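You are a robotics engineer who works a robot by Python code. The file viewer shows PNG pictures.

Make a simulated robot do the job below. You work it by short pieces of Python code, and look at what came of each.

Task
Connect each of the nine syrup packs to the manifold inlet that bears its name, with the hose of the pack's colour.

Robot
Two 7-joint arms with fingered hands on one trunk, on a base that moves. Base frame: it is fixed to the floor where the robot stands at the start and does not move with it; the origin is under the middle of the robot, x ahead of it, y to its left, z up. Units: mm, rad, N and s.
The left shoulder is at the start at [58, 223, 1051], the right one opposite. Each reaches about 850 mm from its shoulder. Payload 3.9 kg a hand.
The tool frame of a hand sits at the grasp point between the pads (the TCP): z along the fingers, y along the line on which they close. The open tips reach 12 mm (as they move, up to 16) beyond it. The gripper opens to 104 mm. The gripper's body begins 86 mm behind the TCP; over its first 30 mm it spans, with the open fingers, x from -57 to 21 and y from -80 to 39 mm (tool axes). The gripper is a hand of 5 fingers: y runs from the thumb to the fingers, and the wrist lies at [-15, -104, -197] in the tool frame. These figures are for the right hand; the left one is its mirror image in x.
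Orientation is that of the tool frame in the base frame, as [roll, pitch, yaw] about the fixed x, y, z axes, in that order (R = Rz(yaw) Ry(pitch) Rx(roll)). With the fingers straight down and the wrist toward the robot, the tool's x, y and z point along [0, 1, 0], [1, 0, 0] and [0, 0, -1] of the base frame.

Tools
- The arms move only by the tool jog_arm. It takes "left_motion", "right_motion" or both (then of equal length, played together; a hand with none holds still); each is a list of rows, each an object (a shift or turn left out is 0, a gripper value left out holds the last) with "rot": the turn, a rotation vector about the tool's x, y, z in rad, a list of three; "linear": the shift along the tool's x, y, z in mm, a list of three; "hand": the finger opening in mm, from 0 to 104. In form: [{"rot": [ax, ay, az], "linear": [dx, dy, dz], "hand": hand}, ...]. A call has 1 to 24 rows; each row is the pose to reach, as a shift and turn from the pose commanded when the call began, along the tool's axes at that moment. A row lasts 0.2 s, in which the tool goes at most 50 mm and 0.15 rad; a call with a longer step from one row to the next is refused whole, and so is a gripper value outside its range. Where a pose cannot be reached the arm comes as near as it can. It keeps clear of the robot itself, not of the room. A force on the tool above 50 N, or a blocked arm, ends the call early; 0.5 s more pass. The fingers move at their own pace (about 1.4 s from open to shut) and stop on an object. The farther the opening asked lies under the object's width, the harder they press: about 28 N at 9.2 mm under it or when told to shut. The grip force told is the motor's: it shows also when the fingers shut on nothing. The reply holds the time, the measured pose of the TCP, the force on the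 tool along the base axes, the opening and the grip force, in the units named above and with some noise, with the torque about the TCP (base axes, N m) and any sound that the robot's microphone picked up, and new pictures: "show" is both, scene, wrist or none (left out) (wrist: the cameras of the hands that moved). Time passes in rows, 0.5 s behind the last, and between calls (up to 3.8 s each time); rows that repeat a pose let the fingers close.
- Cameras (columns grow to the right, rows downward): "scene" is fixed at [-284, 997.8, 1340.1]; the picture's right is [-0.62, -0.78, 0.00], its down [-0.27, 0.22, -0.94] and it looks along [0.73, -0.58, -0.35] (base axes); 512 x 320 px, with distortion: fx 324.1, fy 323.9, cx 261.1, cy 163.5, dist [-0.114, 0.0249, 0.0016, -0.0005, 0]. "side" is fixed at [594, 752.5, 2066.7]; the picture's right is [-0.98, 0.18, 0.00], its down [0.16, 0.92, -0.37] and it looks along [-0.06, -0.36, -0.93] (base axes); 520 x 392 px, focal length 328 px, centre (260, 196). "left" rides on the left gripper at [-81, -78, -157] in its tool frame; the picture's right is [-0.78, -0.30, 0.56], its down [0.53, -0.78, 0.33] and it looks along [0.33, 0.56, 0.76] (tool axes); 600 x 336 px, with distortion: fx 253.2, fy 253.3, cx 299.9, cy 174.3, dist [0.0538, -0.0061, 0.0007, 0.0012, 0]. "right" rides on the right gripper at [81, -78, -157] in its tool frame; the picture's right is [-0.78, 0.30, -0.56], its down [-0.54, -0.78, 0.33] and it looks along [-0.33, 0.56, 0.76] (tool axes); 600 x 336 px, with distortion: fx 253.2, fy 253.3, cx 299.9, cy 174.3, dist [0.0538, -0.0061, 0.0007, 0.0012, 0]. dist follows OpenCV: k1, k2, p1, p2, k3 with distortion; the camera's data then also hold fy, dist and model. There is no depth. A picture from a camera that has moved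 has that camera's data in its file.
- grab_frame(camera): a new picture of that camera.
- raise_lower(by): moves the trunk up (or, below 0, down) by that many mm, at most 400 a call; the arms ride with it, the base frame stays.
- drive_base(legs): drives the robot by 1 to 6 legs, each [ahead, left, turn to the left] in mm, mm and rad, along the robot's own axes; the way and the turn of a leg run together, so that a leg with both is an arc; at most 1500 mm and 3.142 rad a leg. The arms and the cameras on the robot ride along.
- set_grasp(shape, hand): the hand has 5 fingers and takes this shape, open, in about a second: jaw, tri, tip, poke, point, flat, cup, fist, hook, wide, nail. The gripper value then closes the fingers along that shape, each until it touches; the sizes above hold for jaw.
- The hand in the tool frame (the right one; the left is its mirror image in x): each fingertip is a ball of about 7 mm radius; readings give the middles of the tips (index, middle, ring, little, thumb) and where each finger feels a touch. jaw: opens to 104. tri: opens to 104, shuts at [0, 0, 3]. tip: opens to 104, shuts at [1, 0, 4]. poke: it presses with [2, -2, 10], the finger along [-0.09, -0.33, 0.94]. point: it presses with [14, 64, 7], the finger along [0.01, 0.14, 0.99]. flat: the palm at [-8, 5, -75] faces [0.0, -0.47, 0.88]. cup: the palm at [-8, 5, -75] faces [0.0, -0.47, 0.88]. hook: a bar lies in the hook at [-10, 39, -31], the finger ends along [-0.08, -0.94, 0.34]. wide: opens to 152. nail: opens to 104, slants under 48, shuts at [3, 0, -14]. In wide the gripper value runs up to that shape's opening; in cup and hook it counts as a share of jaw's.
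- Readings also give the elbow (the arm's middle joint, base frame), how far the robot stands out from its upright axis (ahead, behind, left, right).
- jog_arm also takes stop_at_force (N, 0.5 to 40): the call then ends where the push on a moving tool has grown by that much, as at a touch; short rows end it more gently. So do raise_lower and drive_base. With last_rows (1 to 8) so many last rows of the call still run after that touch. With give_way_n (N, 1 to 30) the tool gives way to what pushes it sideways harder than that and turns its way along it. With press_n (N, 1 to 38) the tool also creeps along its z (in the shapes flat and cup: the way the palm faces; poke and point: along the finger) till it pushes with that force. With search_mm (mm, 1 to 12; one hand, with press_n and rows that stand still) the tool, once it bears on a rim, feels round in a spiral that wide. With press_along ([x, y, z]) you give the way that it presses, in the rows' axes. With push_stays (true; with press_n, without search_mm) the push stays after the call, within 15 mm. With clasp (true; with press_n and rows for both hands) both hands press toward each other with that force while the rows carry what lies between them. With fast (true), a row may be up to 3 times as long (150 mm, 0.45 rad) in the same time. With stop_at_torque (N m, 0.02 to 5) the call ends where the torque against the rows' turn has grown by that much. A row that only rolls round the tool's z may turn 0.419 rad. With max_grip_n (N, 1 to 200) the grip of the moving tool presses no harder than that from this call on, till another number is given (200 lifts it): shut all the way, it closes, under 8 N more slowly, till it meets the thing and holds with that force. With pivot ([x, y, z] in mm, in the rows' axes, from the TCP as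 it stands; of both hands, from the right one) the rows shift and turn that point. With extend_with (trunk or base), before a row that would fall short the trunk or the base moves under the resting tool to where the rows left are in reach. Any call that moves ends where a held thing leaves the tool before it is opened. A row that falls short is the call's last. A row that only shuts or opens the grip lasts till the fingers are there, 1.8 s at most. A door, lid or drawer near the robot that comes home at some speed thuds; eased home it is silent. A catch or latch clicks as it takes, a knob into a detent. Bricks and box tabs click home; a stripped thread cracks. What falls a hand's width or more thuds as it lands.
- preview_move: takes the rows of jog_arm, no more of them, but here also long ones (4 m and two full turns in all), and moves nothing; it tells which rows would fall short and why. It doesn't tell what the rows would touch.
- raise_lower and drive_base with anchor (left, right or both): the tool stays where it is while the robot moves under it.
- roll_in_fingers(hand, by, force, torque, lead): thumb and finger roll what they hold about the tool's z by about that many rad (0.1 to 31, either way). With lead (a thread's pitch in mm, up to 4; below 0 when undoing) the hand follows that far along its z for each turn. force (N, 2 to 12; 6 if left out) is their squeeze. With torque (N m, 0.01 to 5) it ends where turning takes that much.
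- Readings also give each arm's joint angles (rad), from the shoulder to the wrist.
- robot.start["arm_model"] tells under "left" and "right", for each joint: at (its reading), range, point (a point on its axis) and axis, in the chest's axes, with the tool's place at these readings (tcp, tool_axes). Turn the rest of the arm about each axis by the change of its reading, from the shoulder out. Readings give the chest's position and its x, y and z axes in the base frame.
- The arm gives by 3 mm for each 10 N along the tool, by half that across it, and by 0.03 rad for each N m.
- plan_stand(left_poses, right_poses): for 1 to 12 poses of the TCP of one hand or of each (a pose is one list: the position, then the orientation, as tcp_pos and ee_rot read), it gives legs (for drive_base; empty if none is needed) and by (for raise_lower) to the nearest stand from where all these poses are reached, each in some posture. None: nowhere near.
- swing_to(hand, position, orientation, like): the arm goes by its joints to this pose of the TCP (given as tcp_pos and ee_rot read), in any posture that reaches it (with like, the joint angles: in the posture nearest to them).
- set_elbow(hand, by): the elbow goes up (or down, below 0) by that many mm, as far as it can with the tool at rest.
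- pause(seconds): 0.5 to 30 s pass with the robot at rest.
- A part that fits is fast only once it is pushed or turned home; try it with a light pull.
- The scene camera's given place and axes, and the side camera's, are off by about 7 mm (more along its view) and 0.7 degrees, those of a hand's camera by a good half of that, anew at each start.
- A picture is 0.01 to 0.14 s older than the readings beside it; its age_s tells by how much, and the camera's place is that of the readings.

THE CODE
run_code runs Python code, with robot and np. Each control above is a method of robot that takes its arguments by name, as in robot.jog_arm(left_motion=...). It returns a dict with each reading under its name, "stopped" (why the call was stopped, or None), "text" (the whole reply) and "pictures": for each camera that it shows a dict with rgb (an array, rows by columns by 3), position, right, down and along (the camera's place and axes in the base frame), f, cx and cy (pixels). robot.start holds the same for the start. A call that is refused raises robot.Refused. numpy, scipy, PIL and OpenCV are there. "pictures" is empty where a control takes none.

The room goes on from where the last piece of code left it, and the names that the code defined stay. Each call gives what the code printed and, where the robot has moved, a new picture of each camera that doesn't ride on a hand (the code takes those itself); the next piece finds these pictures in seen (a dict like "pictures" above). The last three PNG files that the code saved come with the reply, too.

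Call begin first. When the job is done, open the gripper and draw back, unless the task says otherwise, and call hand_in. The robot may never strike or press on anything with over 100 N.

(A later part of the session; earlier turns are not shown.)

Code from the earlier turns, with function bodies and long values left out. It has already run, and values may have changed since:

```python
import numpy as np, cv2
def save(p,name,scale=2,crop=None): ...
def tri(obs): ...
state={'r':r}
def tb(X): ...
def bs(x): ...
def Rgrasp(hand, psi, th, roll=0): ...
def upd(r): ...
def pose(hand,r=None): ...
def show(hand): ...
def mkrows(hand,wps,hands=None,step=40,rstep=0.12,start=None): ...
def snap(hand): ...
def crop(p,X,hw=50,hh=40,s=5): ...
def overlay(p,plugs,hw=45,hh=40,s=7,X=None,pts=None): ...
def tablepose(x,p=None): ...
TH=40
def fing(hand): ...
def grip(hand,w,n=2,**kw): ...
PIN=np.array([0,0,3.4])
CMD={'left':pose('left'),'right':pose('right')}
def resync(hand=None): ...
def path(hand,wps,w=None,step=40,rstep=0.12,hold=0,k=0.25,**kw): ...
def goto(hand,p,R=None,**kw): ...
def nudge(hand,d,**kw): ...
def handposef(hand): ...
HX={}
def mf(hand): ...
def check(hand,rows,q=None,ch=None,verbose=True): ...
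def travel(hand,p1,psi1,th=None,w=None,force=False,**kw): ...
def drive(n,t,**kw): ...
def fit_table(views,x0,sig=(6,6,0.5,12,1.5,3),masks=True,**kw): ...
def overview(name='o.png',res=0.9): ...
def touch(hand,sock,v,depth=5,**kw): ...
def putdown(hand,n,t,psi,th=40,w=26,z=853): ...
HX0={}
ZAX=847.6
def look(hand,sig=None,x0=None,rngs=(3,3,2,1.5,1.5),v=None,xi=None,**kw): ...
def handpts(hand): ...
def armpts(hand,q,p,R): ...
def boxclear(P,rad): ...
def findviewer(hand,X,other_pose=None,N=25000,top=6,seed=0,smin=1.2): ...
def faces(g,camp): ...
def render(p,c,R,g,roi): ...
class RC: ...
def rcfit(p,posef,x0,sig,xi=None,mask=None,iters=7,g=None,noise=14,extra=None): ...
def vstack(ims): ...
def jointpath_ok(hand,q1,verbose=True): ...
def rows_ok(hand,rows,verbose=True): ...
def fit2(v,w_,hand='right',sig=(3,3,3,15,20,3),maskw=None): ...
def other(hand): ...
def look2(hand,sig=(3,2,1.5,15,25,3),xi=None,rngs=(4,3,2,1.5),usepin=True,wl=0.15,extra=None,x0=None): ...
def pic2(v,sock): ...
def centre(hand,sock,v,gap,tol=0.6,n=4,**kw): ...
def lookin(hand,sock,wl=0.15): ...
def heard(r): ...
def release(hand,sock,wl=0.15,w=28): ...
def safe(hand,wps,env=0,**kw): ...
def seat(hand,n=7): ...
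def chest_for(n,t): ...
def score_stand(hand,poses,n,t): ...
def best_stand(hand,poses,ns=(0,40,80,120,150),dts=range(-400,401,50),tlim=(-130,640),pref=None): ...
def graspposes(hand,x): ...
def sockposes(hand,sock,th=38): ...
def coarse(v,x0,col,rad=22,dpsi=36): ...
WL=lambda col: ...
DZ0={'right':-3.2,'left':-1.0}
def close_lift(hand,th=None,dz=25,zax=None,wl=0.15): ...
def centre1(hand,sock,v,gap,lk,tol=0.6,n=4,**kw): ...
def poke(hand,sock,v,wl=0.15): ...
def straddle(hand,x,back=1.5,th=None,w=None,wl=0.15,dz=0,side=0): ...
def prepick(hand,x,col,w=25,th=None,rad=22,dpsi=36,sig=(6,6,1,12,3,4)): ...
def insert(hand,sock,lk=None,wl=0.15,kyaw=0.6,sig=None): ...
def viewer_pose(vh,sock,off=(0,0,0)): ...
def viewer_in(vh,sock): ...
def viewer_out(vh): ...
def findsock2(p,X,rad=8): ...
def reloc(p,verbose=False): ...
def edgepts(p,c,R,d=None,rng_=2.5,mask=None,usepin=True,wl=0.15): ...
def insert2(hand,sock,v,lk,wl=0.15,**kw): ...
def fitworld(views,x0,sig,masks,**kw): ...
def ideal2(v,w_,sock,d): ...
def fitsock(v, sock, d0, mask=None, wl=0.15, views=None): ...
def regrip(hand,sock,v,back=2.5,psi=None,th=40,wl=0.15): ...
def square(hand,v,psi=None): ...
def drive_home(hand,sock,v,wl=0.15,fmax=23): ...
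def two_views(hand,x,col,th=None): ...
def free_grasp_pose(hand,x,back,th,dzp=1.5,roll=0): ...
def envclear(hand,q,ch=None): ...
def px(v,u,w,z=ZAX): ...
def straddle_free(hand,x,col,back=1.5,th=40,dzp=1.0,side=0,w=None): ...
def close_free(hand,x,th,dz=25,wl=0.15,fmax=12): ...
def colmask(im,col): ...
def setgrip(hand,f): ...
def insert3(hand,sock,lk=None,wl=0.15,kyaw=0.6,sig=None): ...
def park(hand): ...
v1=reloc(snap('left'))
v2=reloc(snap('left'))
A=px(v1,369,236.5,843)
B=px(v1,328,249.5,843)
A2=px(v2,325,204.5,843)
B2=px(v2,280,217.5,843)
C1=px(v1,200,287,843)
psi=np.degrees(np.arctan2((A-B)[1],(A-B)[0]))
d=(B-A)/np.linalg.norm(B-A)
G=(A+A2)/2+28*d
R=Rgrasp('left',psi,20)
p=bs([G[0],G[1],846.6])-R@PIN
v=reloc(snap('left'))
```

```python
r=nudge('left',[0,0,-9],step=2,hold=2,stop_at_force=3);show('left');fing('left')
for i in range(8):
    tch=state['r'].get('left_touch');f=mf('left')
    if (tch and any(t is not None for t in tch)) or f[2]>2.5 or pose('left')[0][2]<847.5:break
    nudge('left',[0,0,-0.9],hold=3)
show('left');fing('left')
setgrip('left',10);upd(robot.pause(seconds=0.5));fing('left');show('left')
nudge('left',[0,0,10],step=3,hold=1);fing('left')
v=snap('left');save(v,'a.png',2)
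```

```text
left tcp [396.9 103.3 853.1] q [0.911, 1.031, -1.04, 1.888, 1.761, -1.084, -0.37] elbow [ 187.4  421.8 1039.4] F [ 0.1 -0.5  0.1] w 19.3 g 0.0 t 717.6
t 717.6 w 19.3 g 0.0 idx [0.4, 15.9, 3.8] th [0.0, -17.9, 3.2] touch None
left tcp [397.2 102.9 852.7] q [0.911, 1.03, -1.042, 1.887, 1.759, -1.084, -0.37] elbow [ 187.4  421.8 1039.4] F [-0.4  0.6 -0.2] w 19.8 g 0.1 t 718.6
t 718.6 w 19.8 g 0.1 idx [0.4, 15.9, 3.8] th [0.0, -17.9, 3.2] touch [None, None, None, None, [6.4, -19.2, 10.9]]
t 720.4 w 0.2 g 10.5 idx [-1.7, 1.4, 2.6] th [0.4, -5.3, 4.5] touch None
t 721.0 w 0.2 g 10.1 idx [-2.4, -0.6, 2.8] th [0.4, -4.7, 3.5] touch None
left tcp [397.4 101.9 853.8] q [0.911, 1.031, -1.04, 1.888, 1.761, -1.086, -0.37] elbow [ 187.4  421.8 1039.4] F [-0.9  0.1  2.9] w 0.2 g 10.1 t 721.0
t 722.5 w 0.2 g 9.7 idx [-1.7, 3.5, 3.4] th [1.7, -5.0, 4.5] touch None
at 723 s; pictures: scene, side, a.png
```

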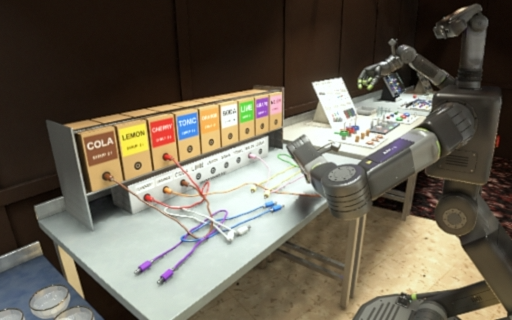

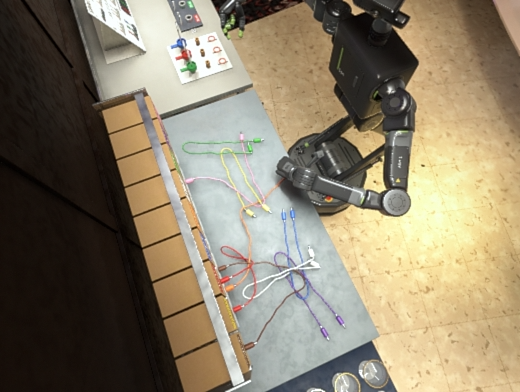

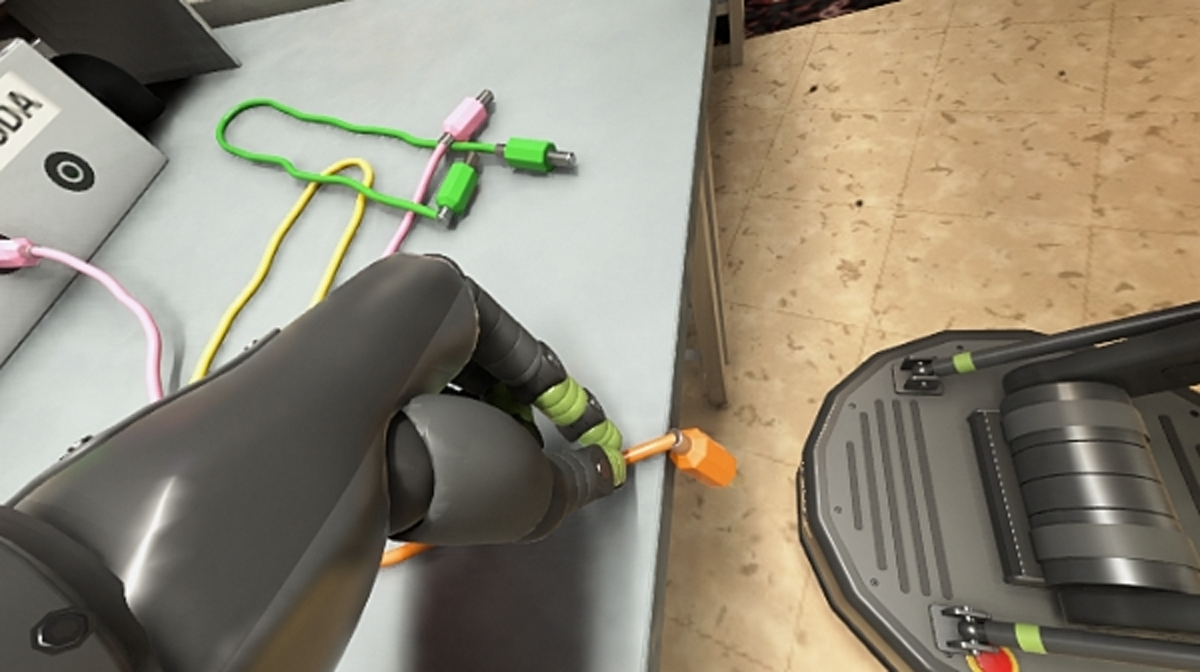

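```python
grip('left',25,2);resync('left');nudge('left',[0,0,25],hold=1)
nudge('left',[-45,-5,0],hold=2);v1=reloc(snap('left'))
travel('left',bs([345,75,890]),-120,th=15,hold=2);v2=reloc(snap('left'));show('left')
X=bs([368,88,815])
save(np.hstack([crop(z,X,50,50,6)[0] for z in (v1,v2)]),'a.png',1);print([crop(z,X,50,50,6)[1] for z in (v1,v2)],v1['nsock'],v2['nsock'])
save(v2,'b.png',2)
```

```text
left tcp [346.5  73.3 891.5] q [0.838, 1.197, -1.035, 2.438, 1.018, -0.979, 0.777] elbow [ 147.9  449.5 1062.8] F [ 0.  -0.3 -0.1] w 24.6 g 0.1 t 728.3
[(np.int64(257), np.int64(187), 6), (np.int64(250), np.int64(194), 6)] 0 0
at 728 s; pictures: scene, side, a.png, b.png
```

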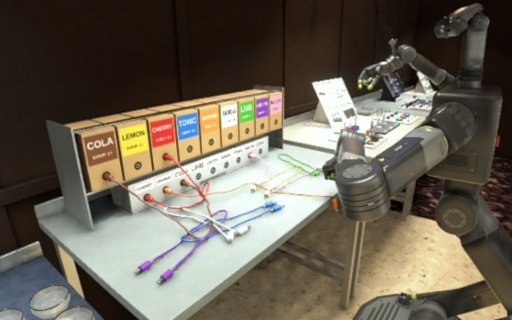

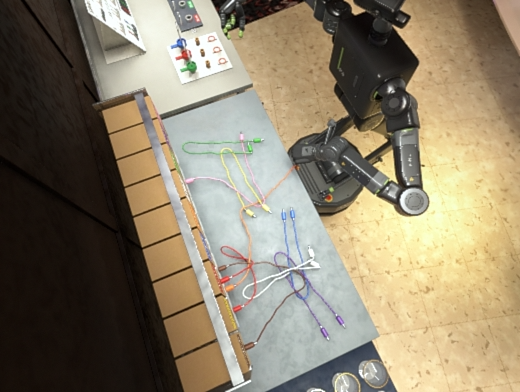

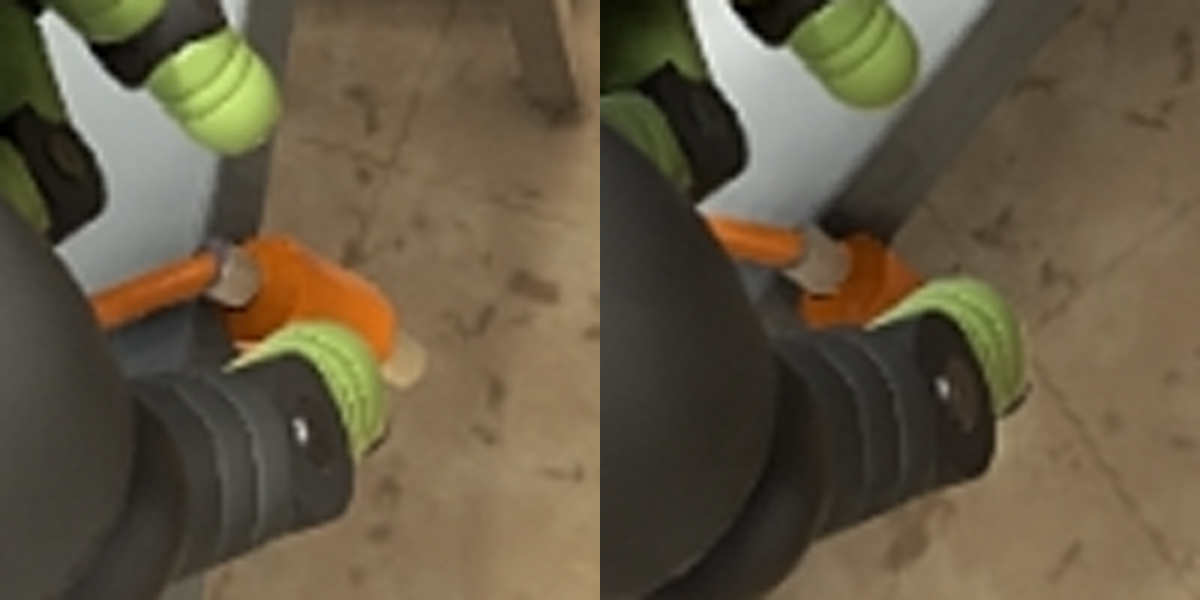

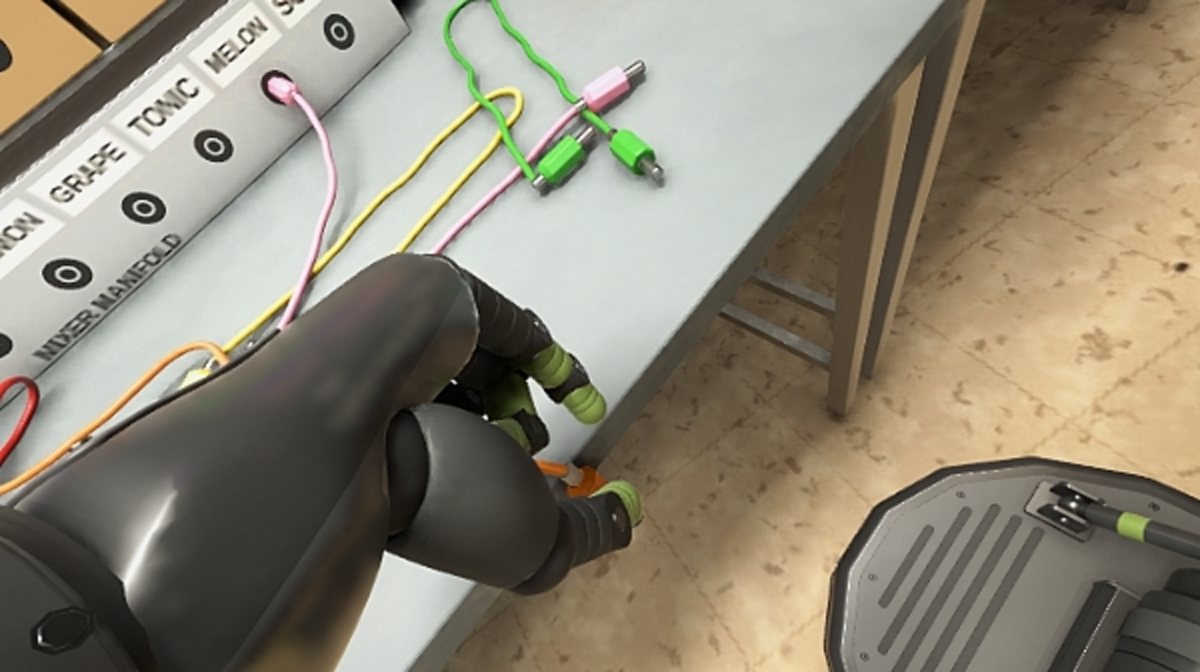

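```python
travel('left',bs([335,100,880]),-120,th=15,hold=2,w=40);v3=reloc(snap('left'))
travel('left',bs([395,135,885]),-150,th=20,hold=2);v4=reloc(snap('left'))
save(np.hstack([crop(z,X,45,45,7)[0] for z in (v3,v4)]),'a.png',1);print([crop(z,X,45,45,7)[1] for z in (v3,v4)],v3['nsock'],v4['nsock'])
```

```text
[(np.int64(260), np.int64(172), 7), (np.int64(304), np.int64(160), 7)] 0 0
at 731 s; pictures: scene, side, a.png
```

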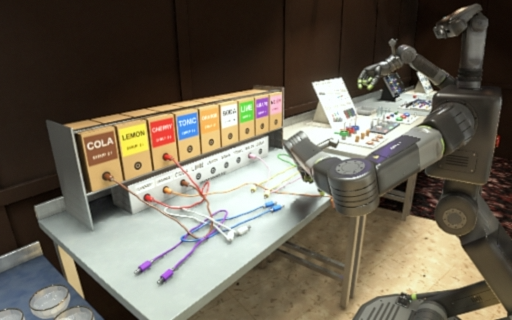

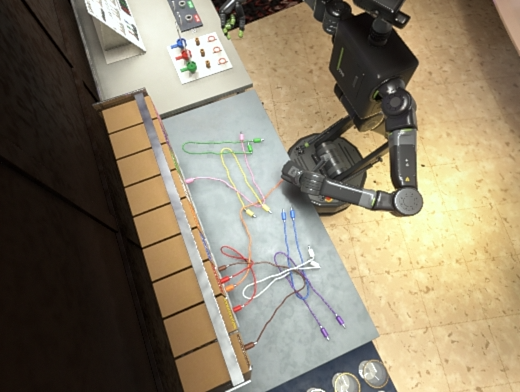

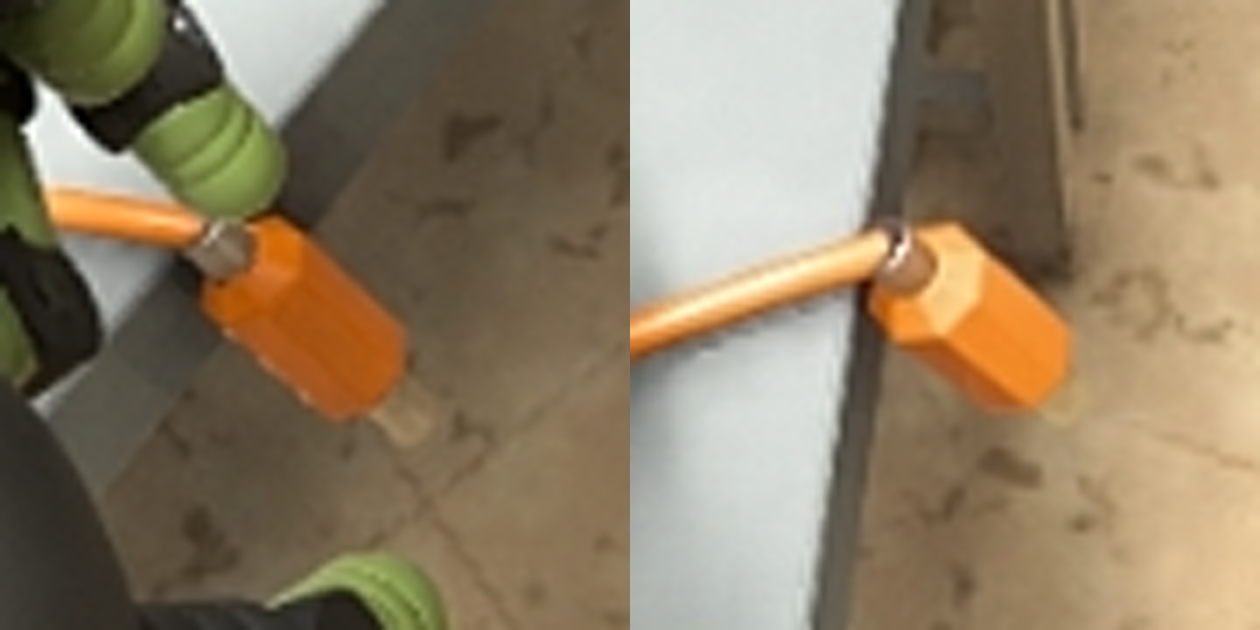

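```python
def cpx(x0,y0,s,u,w): return (x0+(u+.5)/s-.5,y0+(w+.5)/s-.5)
F,e1=tri([(v3,cpx(260,172,7,232,262)),(v4,cpx(304,160,7,908-630,272))])
T_,e2=tri([(v3,cpx(260,172,7,415,428)),(v4,cpx(304,160,7,1065-630,407))])
print(tb(F),e1,tb(T_),e2,np.linalg.norm(F-T_))
a=tb(T_-F);a/=np.linalg.norm(a);c=tb(F)+a*17.5
x0=np.array([*c,np.degrees(np.arctan2(a[1],a[0])),np.degrees(np.arcsin(a[2])),0]);print(x0)
x,E=fit_table([v3,v4],x0,sig=(4,4,4,15,10,25),masks=False,usepin=False)
save(np.hstack([overlay(z,[tablepose(x)],45,45,7) for z in (v3,v4)]),'a.png',1)
print(px(v4,*cpx(304,160,7,880-630,170),839.6),px(v4,*cpx(304,160,7,815-630,580),839.6))
c,Rp=tablepose(x)
for psi in (-180,-170,-160):
  for th in (-30,-15,0,15):
    R=Rgrasp('left',psi,th);p=c-R@PIN
    print(psi,th,[round(score_stand('left',[(p+[0,0,80],R),(p,R)],n,t),2) for n,t in ((20,-70),(60,-70),(60,-130),(20,50),(80,0))])
```

```text
[371.6  91.2 837.5] [0.6, 0.6] [353.3  91.9 794.7] [0.8, 0.8] 46.57105075045468
[364.7  91.5 821.4 177.7 -66.9   0. ]
plug [365.2  90.  820.9 177.  -65.3   1.5] [  0.3 130. ] sd [0.2 0.2 0.5 1.7 1.3 3.2]
[376.4  77.9 839.6] [377.2 134.1 839.6]
-180 -30 [np.float64(0.13), -1, -1, np.float64(0.16), -1]
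-180 -15 [np.float64(0.29), np.float64(0.15), np.float64(0.21), np.float64(0.31), -1]
-180 0 [np.float64(0.47), np.float64(0.33), np.float64(0.38), np.float64(0.5), np.float64(0.25)]
-180 15 [np.float64(0.67), np.float64(0.52), np.float64(0.57), np.float64(0.7), np.float64(0.44)]
-170 -30 [-1, -1, -1, np.float64(0.13), -1]
-170 -15 [np.float64(0.22), -1, np.float64(0.14), np.float64(0.26), -1]
-170 0 [np.float64(0.41), np.float64(0.26), np.float64(0.32), np.float64(0.43), np.float64(0.19)]
-170 15 [np.float64(0.61), np.float64(0.46), np.float64(0.51), np.float64(0.61), np.float64(0.37)]
-160 -30 [-1, -1, -1, -1, -1]
-160 -15 [np.float64(0.16), -1, -1, np.float64(0.22), -1]
-160 0 [np.float64(0.34), np.float64(0.2), np.float64(0.26), np.float64(0.37), np.float64(0.13)]
-160 15 [np.float64(0.53), np.float64(0.39), np.float64(0.45), np.float64(0.53), np.float64(0.3)]
at 731 s; pictures: a.png
```

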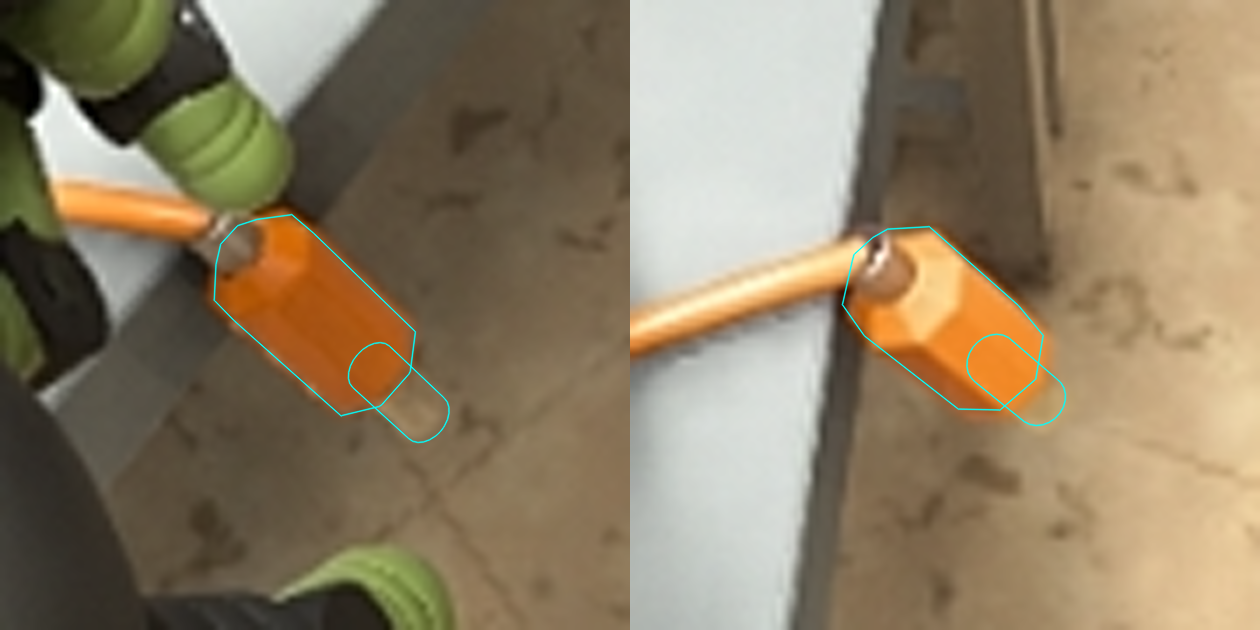

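```python
nudge('left',[0,0,30]);drive(-40,-50)
def trav2(hand,p,psi0,psi1,th0,th1,k=4,**kw):
    p0=CMD[hand][0];wps=[(p0+(p-p0)*i/k,Rgrasp(hand,psi0+(psi1-psi0)*i/k,th0+(th1-th0)*i/k)) for i in range(1,k+1)]
    ok,q=check(hand,mkrows(hand,wps,step=50,rstep=0.2,start=CMD[hand]))
    if not ok: raise RuntimeError('check')
    return path(hand,wps,**kw)
x[3]=-183
p,R=free_grasp_pose('left',x,-1.0,-22,0);Rp=tablepose(x)[1];p=p+0.8*Rp[:,2];print(tb(p))
trav2('left',p+[0,0,45]+Rp[:,2]*30,-150,-183,20,-22,w=25,hold=1);show('left')
goto('left',p+Rp[:,2]*22,R,step=8,hold=2,stop_at_force=3);show('left')
v=reloc(snap('left'));x2,E=fit_table([v],x,sig=(3,3,1,5,3,3),usepin=False)
save(overlay(v,[tablepose(x2)],80,55,6),'a.png',1)
```

```text
base [-40.9 -47.    0. ] 0.7
[362.7  90.2 823.4]
check: err 0.000 margin 0.26 minJ4 1.99 clear (157, 'table') qend [0.94, 1.08, -1.09, 2.25, 1.33, -0.91, -0.71]
left tcp [335.   90.8 881.4] q [0.929, 1.066, -1.075, 2.253, 1.311, -0.93, -0.698] elbow [ 120.8  456.6 1046.8] F [-0.7 -0.5 -0.2] w 26.7 g 0.1 t 736.0
left tcp [342.2  92.2 832.8] q [0.841, 1.037, -1.122, 2.168, 1.239, -0.841, -0.768] elbow [ 121.   450.5 1029.7] F [-0.3 -0.2 -0.1] w 26.7 g 0.1 t 738.5
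plug [ 365.3   89.7  819.5 -192.5  -64.     8.3] [ 0.3 69. ] sd [1.  0.6 0.8 1.8 2.7 2.2]
at 739 s; pictures: scene, side, a.png
```

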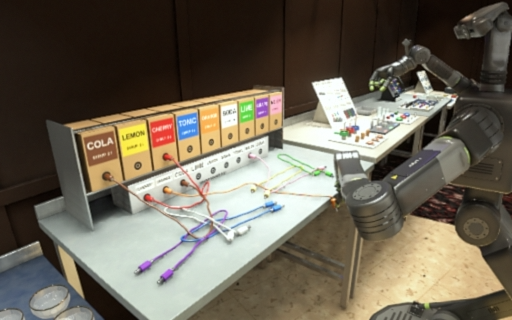

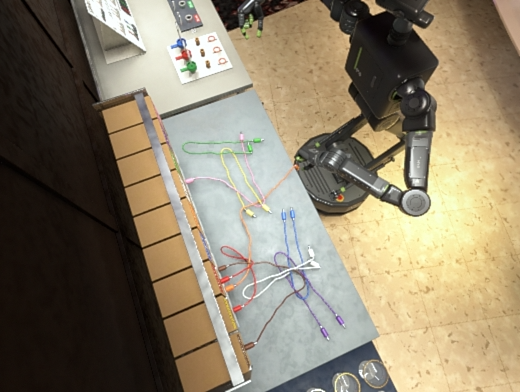

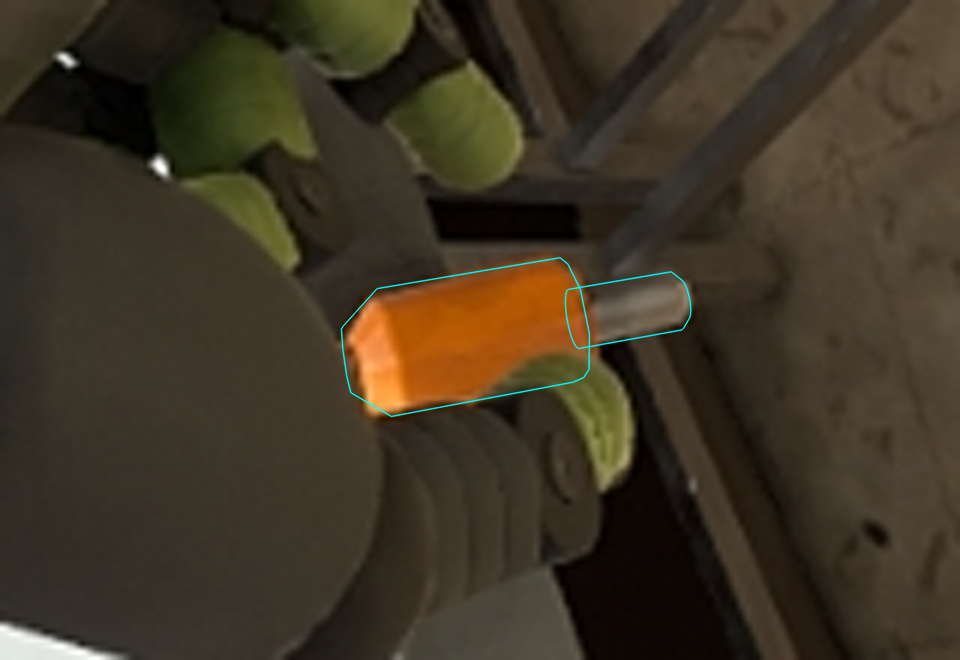

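```python
xm=x.copy();xm[:3]=(x[:3]+x2[:3])/2
p,R=free_grasp_pose('left',xm,-0.5,-22,0);p=p+0.6*Rp[:,2]
tp=v['tool'][0];d=p-(tp+pose('left')[0])/2;print(tb(d))
r=goto('left',CMD['left'][0]+d,R,step=3,hold=2,k=0,stop_at_force=3);show('left');fing('left')
v=reloc(snap('left'));im=[overlay(v,[tablepose(xm)],60,50,5)]
if not r.get('stopped'):
    setgrip('left',12);upd(robot.pause(seconds=0.5));fing('left');show('left')
    HX['left']=np.array([-0.5,-0.8,-0.8,0,-3,0.]);HX0['left']=HX['left'].copy()
    v=look('left',sig=(4,2,1.5,8,4,8),rngs=(4,3,2,1.5));im.append(overlay(v,[v['plug']],60,50,5))
save(np.hstack(im),'a.png',1)
```

```text
[20.8 -2.3 -9. ]
left tcp [364.3  90.9 823.3] q [0.855, 0.988, -1.127, 2.08, 1.269, -0.843, -0.824] elbow [ 127.7  442.1 1020.7] F [ 0.5 -0.9  0.3] w 26.7 g 0.1 t 740.7
t 740.7 w 26.7 g 0.1 idx [0.5, 19.1, 3.2] th [-0.2, -19.8, 3.1] touch None
t 742.3 w 14.3 g 11.5 idx [-0.5, 11.7, 3.5] th [0.0, -13.6, 3.0] touch [[-1.2, 7.8, 2.8], None, None, None, [-0.2, -9.0, 3.1]]
t 742.8 w 14.3 g 12.2 idx [-0.5, 11.7, 3.5] th [0.0, -13.6, 3.0] touch [[-0.8, 8.7, 3.9], None, None, None, [0.0, -9.3, 2.6]]
left tcp [363.7  90.6 823.9] q [0.853, 0.99, -1.127, 2.082, 1.269, -0.841, -0.826] elbow [ 126.4  440.2 1023.3] F [-0.8 -0.3  0.1] w 14.3 g 12.2 t 742.8
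ns 0 inhand [-0.1 -1.2 -0.4  2.5 -2.  -5.2] fit 0.17 49 | tip [353.7  90.7 792.3] yaw -177.3 pitch -64.0
at 743 s; pictures: scene, side, a.png
```

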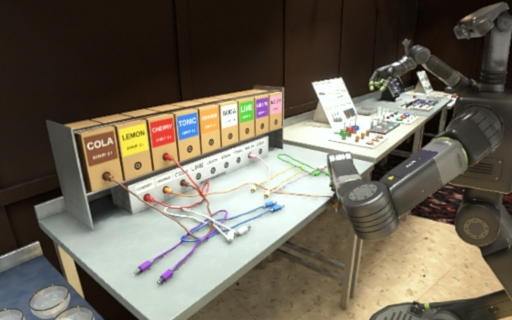

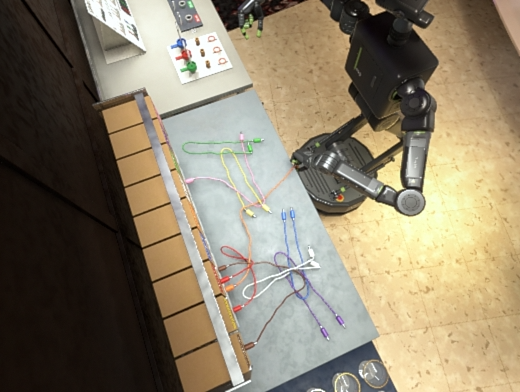

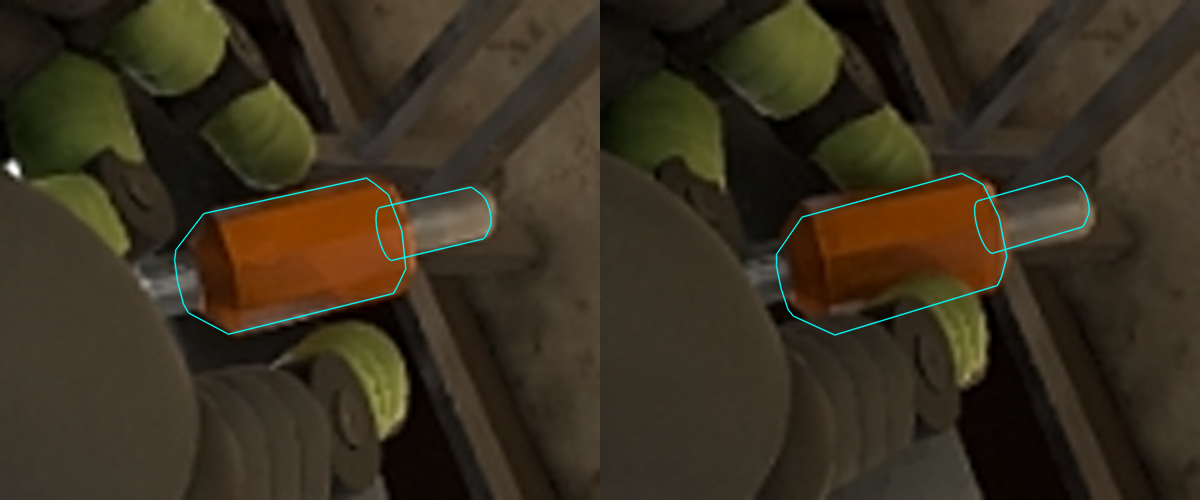

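```python
setgrip('left',15)
r=nudge('left',[-7,0,15],step=5,stop_at_force=4);r=nudge('left',[0,0,40],step=8,stop_at_force=4);show('left');fing('left')
trav2('left',bs([390,85,895]),-183,-160,-22,35,step=10,rstep=0.08);fing('left')
trav2('left',bs([455,45,880]),-160,-128,35,40,step=10,rstep=0.08,hold=1);fing('left')
v=look('left',sig=(4,2,1.5,8,4,8),rngs=(4,3,2,1.5));save(v,'a.png',2)
```

```text
t 743.5 w 12.9 g 14.7 idx [-0.5, 11.7, 3.5] th [-1.1, -13.4, 3.2] touch [[-0.5, 8.7, 4.2], None, None, None, [-1.2, -8.5, 2.7]]
left tcp [357.6  89.9 877.7] q [0.967, 1.025, -1.096, 2.173, 1.342, -0.932, -0.742] elbow [ 135.3  445.8 1045.2] F [-0.6  0.4  0.3] w 13.0 g 14.9 t 747.0
t 747.0 w 13.0 g 14.9 idx [-0.5, 11.7, 3.5] th [-1.1, -13.4, 3.2] touch [[-1.4, 7.6, 4.5], None, None, None, [-0.8, -9.1, 2.6]]
check: err 0.000 margin 0.41 minJ4 1.44 clear (122, 'table') qend [1.11, 0.72, -1.08, 1.44, 2.0, -1.4, -0.46]
t 751.2 w 13.5 g 14.9 idx [-0.5, 11.7, 3.5] th [-0.3, -13.2, 1.9] touch [[-1.2, 7.5, 2.0], None, None, None, [-0.5, -8.3, 1.4]]
check: err 0.000 margin 0.69 minJ4 1.44 clear (98, 'table') qend [1.03, 0.73, -1.05, 1.48, 1.83, -0.99, -0.01]
t 753.2 w 13.5 g 15.5 idx [-0.5, 11.7, 3.5] th [-0.3, -13.2, 1.9] touch [[-0.8, 8.1, 2.7], None, None, None, [-0.2, -7.8, 2.0]]
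ns 0 inhand [-0.  -0.1  0.1 -2.  -3.9 -1.2] fit 0.1 92 | tip [435.1  21.6 874.3] yaw -129.9 pitch -3.9
at 753 s; pictures: scene, side, a.png
```

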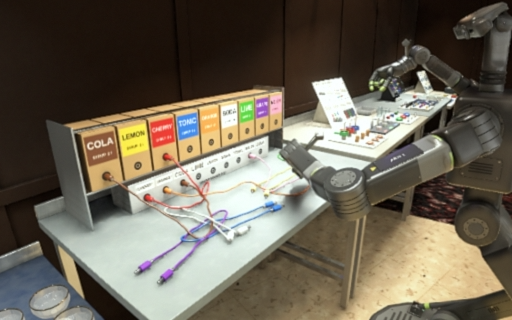

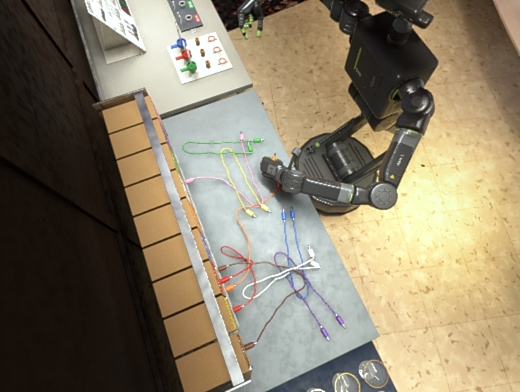

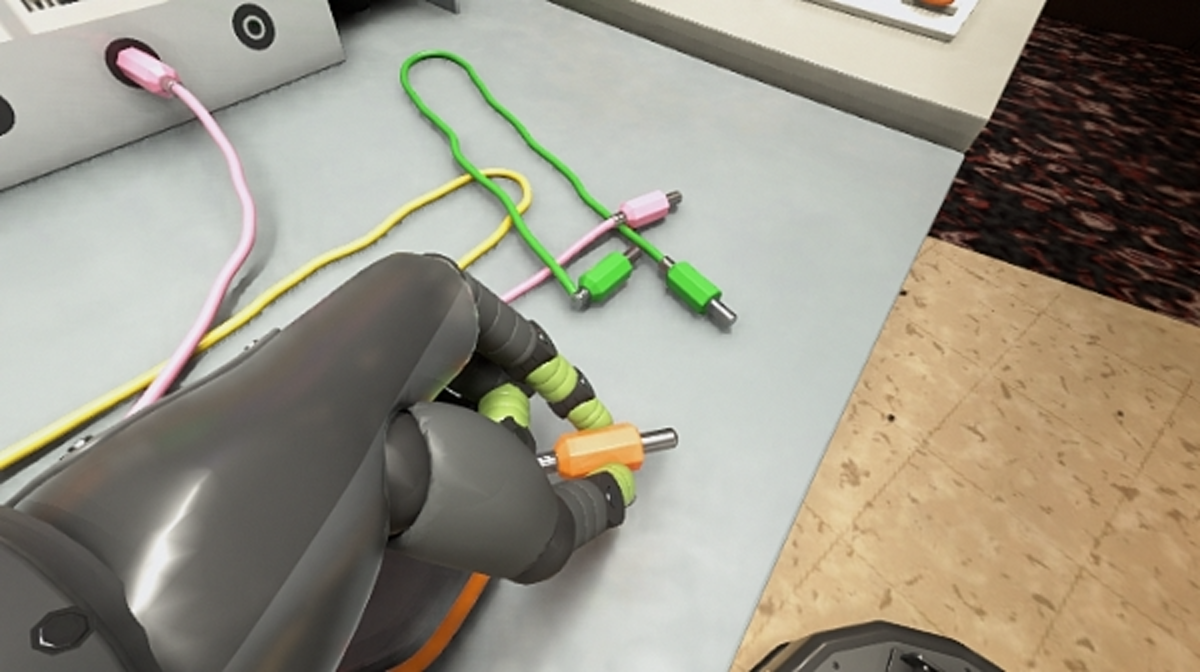

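```python
v=putdown('left',470,35,-112,th=38,z=852.5)
nudge('left',[0,0,40],hold=1);v=snap('left');save(v,'a.png',2)
travel('left',bs([450,150,1050]),-100);park('left');overview('b.png')
```

```text
left tcp [470.1  34.  851.8] q [1.016, 0.763, -1.168, 1.611, 1.522, -0.717, 0.419] elbow [ 193.   388.6 1014.3] F [ 0.6  0.2 -0.9] w 13.4 g 15.1 t 756.8
t 756.8 w 13.4 g 15.1 idx [-4.5, 12.2, 4.0] th [-2.2, -14.1, 1.6] touch [[-3.1, 8.7, 4.8], None, None, None, [-2.2, -9.4, 2.6]]
t 758.6 w 25.8 g 0.0 idx [-0.4, 20.1, 4.3] th [-0.5, -21.7, 2.3] touch [[5.0, 21.6, 12.1], None, None, None, None]
at 763 s; pictures: scene, side, a.png, b.png
```

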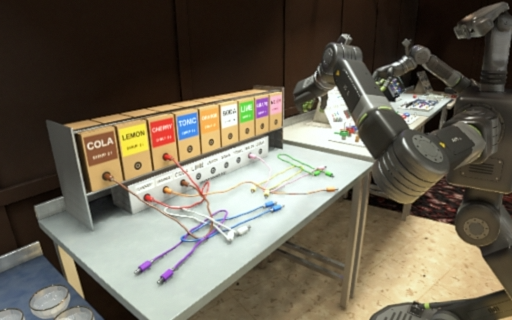

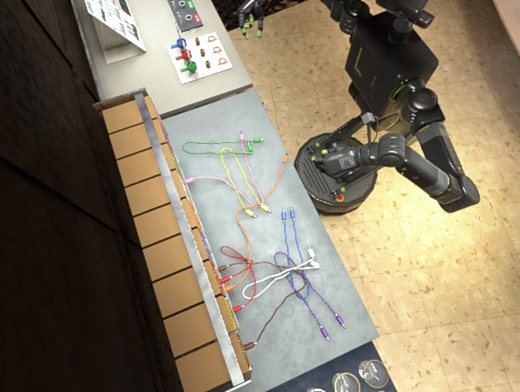

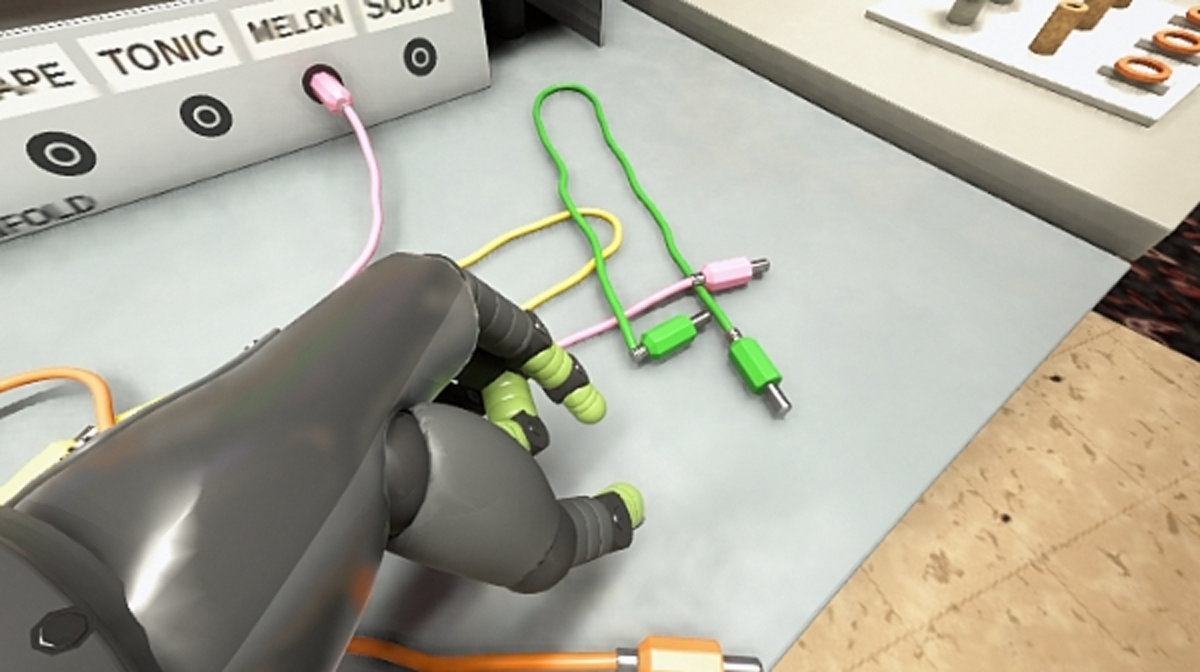

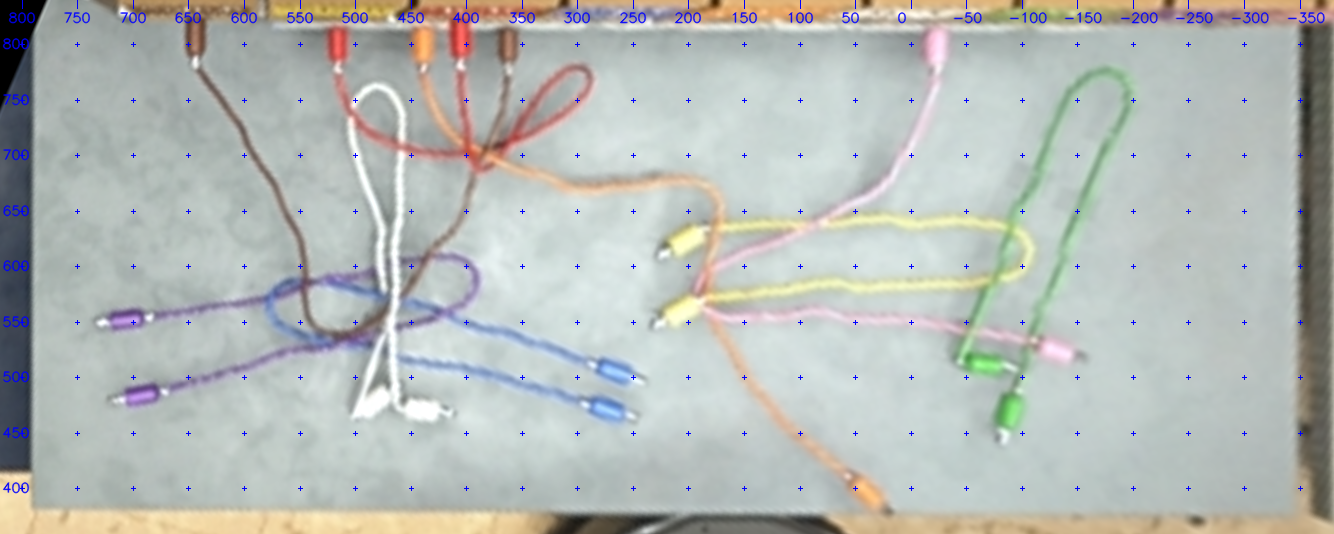

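```python
def close_lift(hand,th=None,dz=25,zax=None,wl=0.15,fmax=15):
    grip(hand,0,3,max_grip_n=fmax);upd(robot.pause(seconds=0.5));fing(hand)
    x0=np.array([0,-0.8,DZ0[hand],0,TH-(th or TH),0]);HX[hand]=x0.copy();HX0[hand]=x0.copy()
    v0=reloc(snap(hand));pf=handposef(hand);print('tool z',v0['tool'][0][2],'tcp z',pose(hand)[0][2])
    if zax: 
        look(hand,v=v0,sig=(4,3,4,6,1.5,2),rngs=(4,3,2,1.5),extra=lambda x:[(pf(x,v0)[0][2]-zax)/0.1],wl=wl)
        HX0[hand][2]=HX[hand][2]
    look(hand,v=v0,sig=(4,2,0.5,6,1.5,2),rngs=(4,3,2,1.5),wl=wl)
    HX0[hand]=HX[hand].copy();HX0[hand][5]=0
    if dz: nudge(hand,[0,0,dz],step=8,hold=1);fing(hand)
    return v0
x=np.array([515,-68,ZAX,-97,0,0.])
st=best_stand('left',graspposes('left',x)+graspposes('left',np.array([520,-235,ZAX,-140,0,0.])));drive(*st)
x,v=prepick('left',[515,-68,-97],'green',w=23)
save(overlay(v,[tablepose(x)],80,60,6),'a.png',1)
```

```text
[(np.float64(0.5), 40, -99), (np.float64(0.44), 80, -49), (np.float64(0.44), 80, -99), (np.float64(0.37), 0, -99), (np.float64(0.35), 40, -49)]
base [  43.2 -100.3    0. ] 0.82
left tcp [502.8 -41.4 904. ] q [0.991, 0.864, -1.155, 2.04, 0.916, -0.785, 1.279] elbow [ 250.9  364.  1022.7] F [0.4 0.1 0.2] w 21.8 g 0.1 t 768.4
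coarse [  1. 519. -58. -93.]
plug [519.1 -57.2 847.1 -96.1   0.3   1.8] [ 0.2 94. ] sd [0.4 0.3 0.9 1.1 2.4 3.6]
at 768 s; pictures: scene, side, a.png
```

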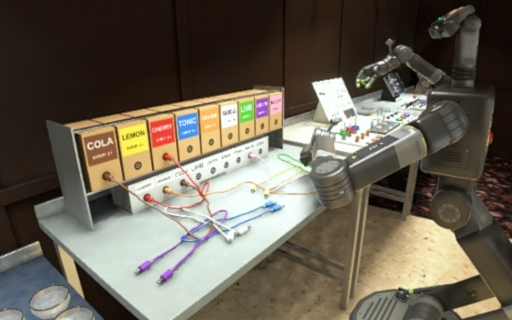

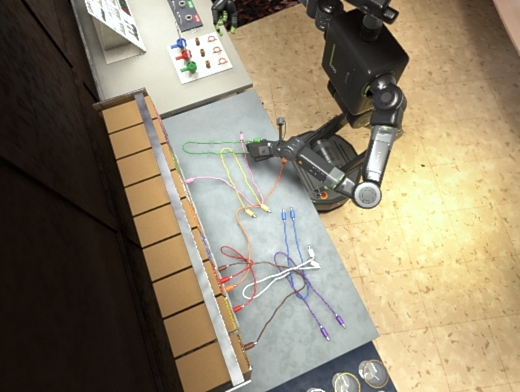

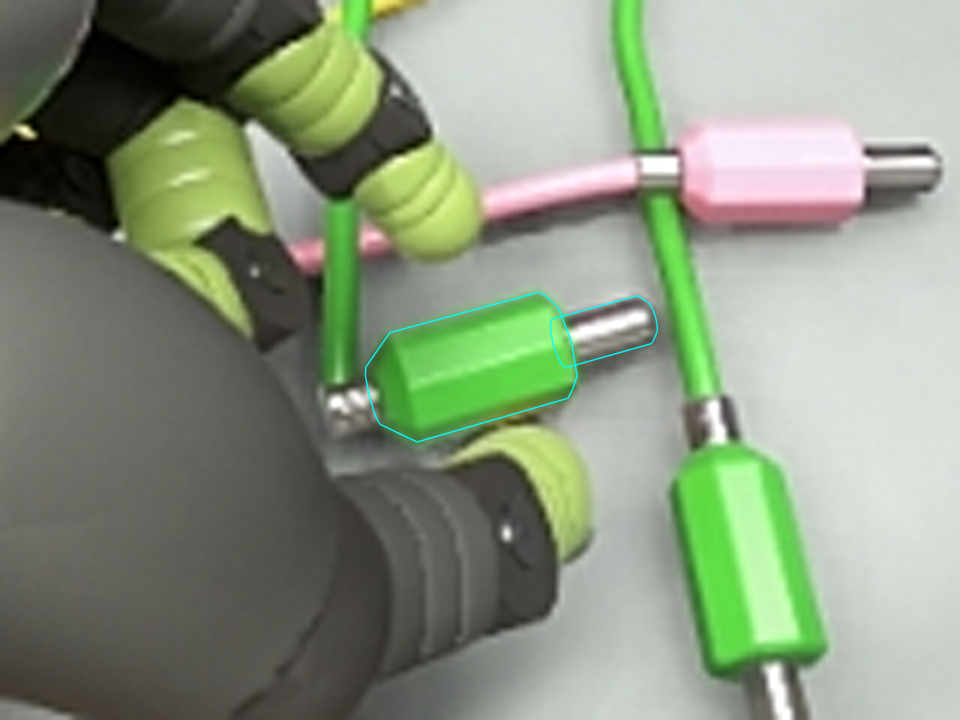

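```python
x,v,ok=straddle('left',x,back=0.5)
if ok:
    seat('left',2)
    v0=close_lift('left',zax=ZAX,dz=45,fmax=14);v1=look('left')
    travel('left',bs([520,-150,900]),-115,step=12);fing('left')
    travel('left',bs([510,-235,885]),-140,step=12,hold=1);fing('left');v2=look('left');save(v2,'b.png',2)
    save(np.hstack([overlay(z,[z['plug']],60,50,4) for z in (v0,v1,v2)]),'a.png',1)
```

```text
plug [517.6 -58.6 847.1 -96.1   0.3   1.9] [ 0.1 83. ] sd [0.2 0.2 0.3 0.8 1.6 1.9]
corr [ -3.   -0.4 -14.6]
left tcp [517.  -55.3 851.8] q [0.923, 0.782, -1.199, 1.922, 0.799, -0.71, 1.292] elbow [ 258.   344.4 1002.5] F [ 0.2 -0.6  1. ] w 21.6 g 0.0 t 772.6
t 772.6 w 21.6 g 0.0 idx [0.3, 18.5, 4.0] th [-0.4, -19.4, 2.9] touch None
seat z 851.9 F [0.2 0.1 1.6] [None, None, None, None, [5.4, -19.7, 11.1]]
t 776.4 w 13.0 g 6.8 idx [-1.0, 12.8, 3.2] th [-1.6, -13.0, 3.2] touch [[0.7, 8.6, 3.5], None, None, None, [0.0, -8.7, 3.7]]
tool z 851.4664410747456 tcp z 852.6
ns 1 inhand [ 0.4  0.9 -1.2 -1.5  0.  -0.1] fit 0.09 86 | tip [514.1 -86.7 847.5] yaw -97.2 pitch -0.1
ns 1 inhand [ 0.4  0.9 -1.1 -1.5  0.1 -0.1] fit 0.09 86 | tip [514.  -86.6 847.7] yaw -97.2 pitch -0.1
t 778.2 w 12.1 g 6.2 idx [0.5, 14.4, 4.0] th [-1.6, -13.0, 3.2] touch [[-0.8, 8.2, 3.6], None, None, None, [-0.1, -7.2, 3.4]]
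ns 3 inhand [ 0.2  0.8 -1.1 -1.6  0.1 -0.3] fit 0.06 93 | tip [513.9 -86.  892. ] yaw -97.5 pitch -0.1
t 780.3 w 12.1 g 6.2 idx [0.5, 14.4, 4.0] th [-1.6, -13.0, 3.2] touch [[-0.4, 9.7, 4.2], None, None, None, [-1.8, -7.4, 2.8]]
t 783.3 w 12.1 g 5.9 idx [0.5, 14.4, 4.0] th [-1.6, -13.0, 3.2] touch [[0.3, 8.7, 4.3], None, None, None, [-0.9, -7.9, 2.7]]
ns 0 inhand [ 0.1  0.8 -1.1 -1.5  0.3 -0.2] fit 0.07 95 | tip [ 484.7 -254.3  878.9] yaw -141.6 pitch 0.1
at 783 s; pictures: scene, side, b.png, a.png
```

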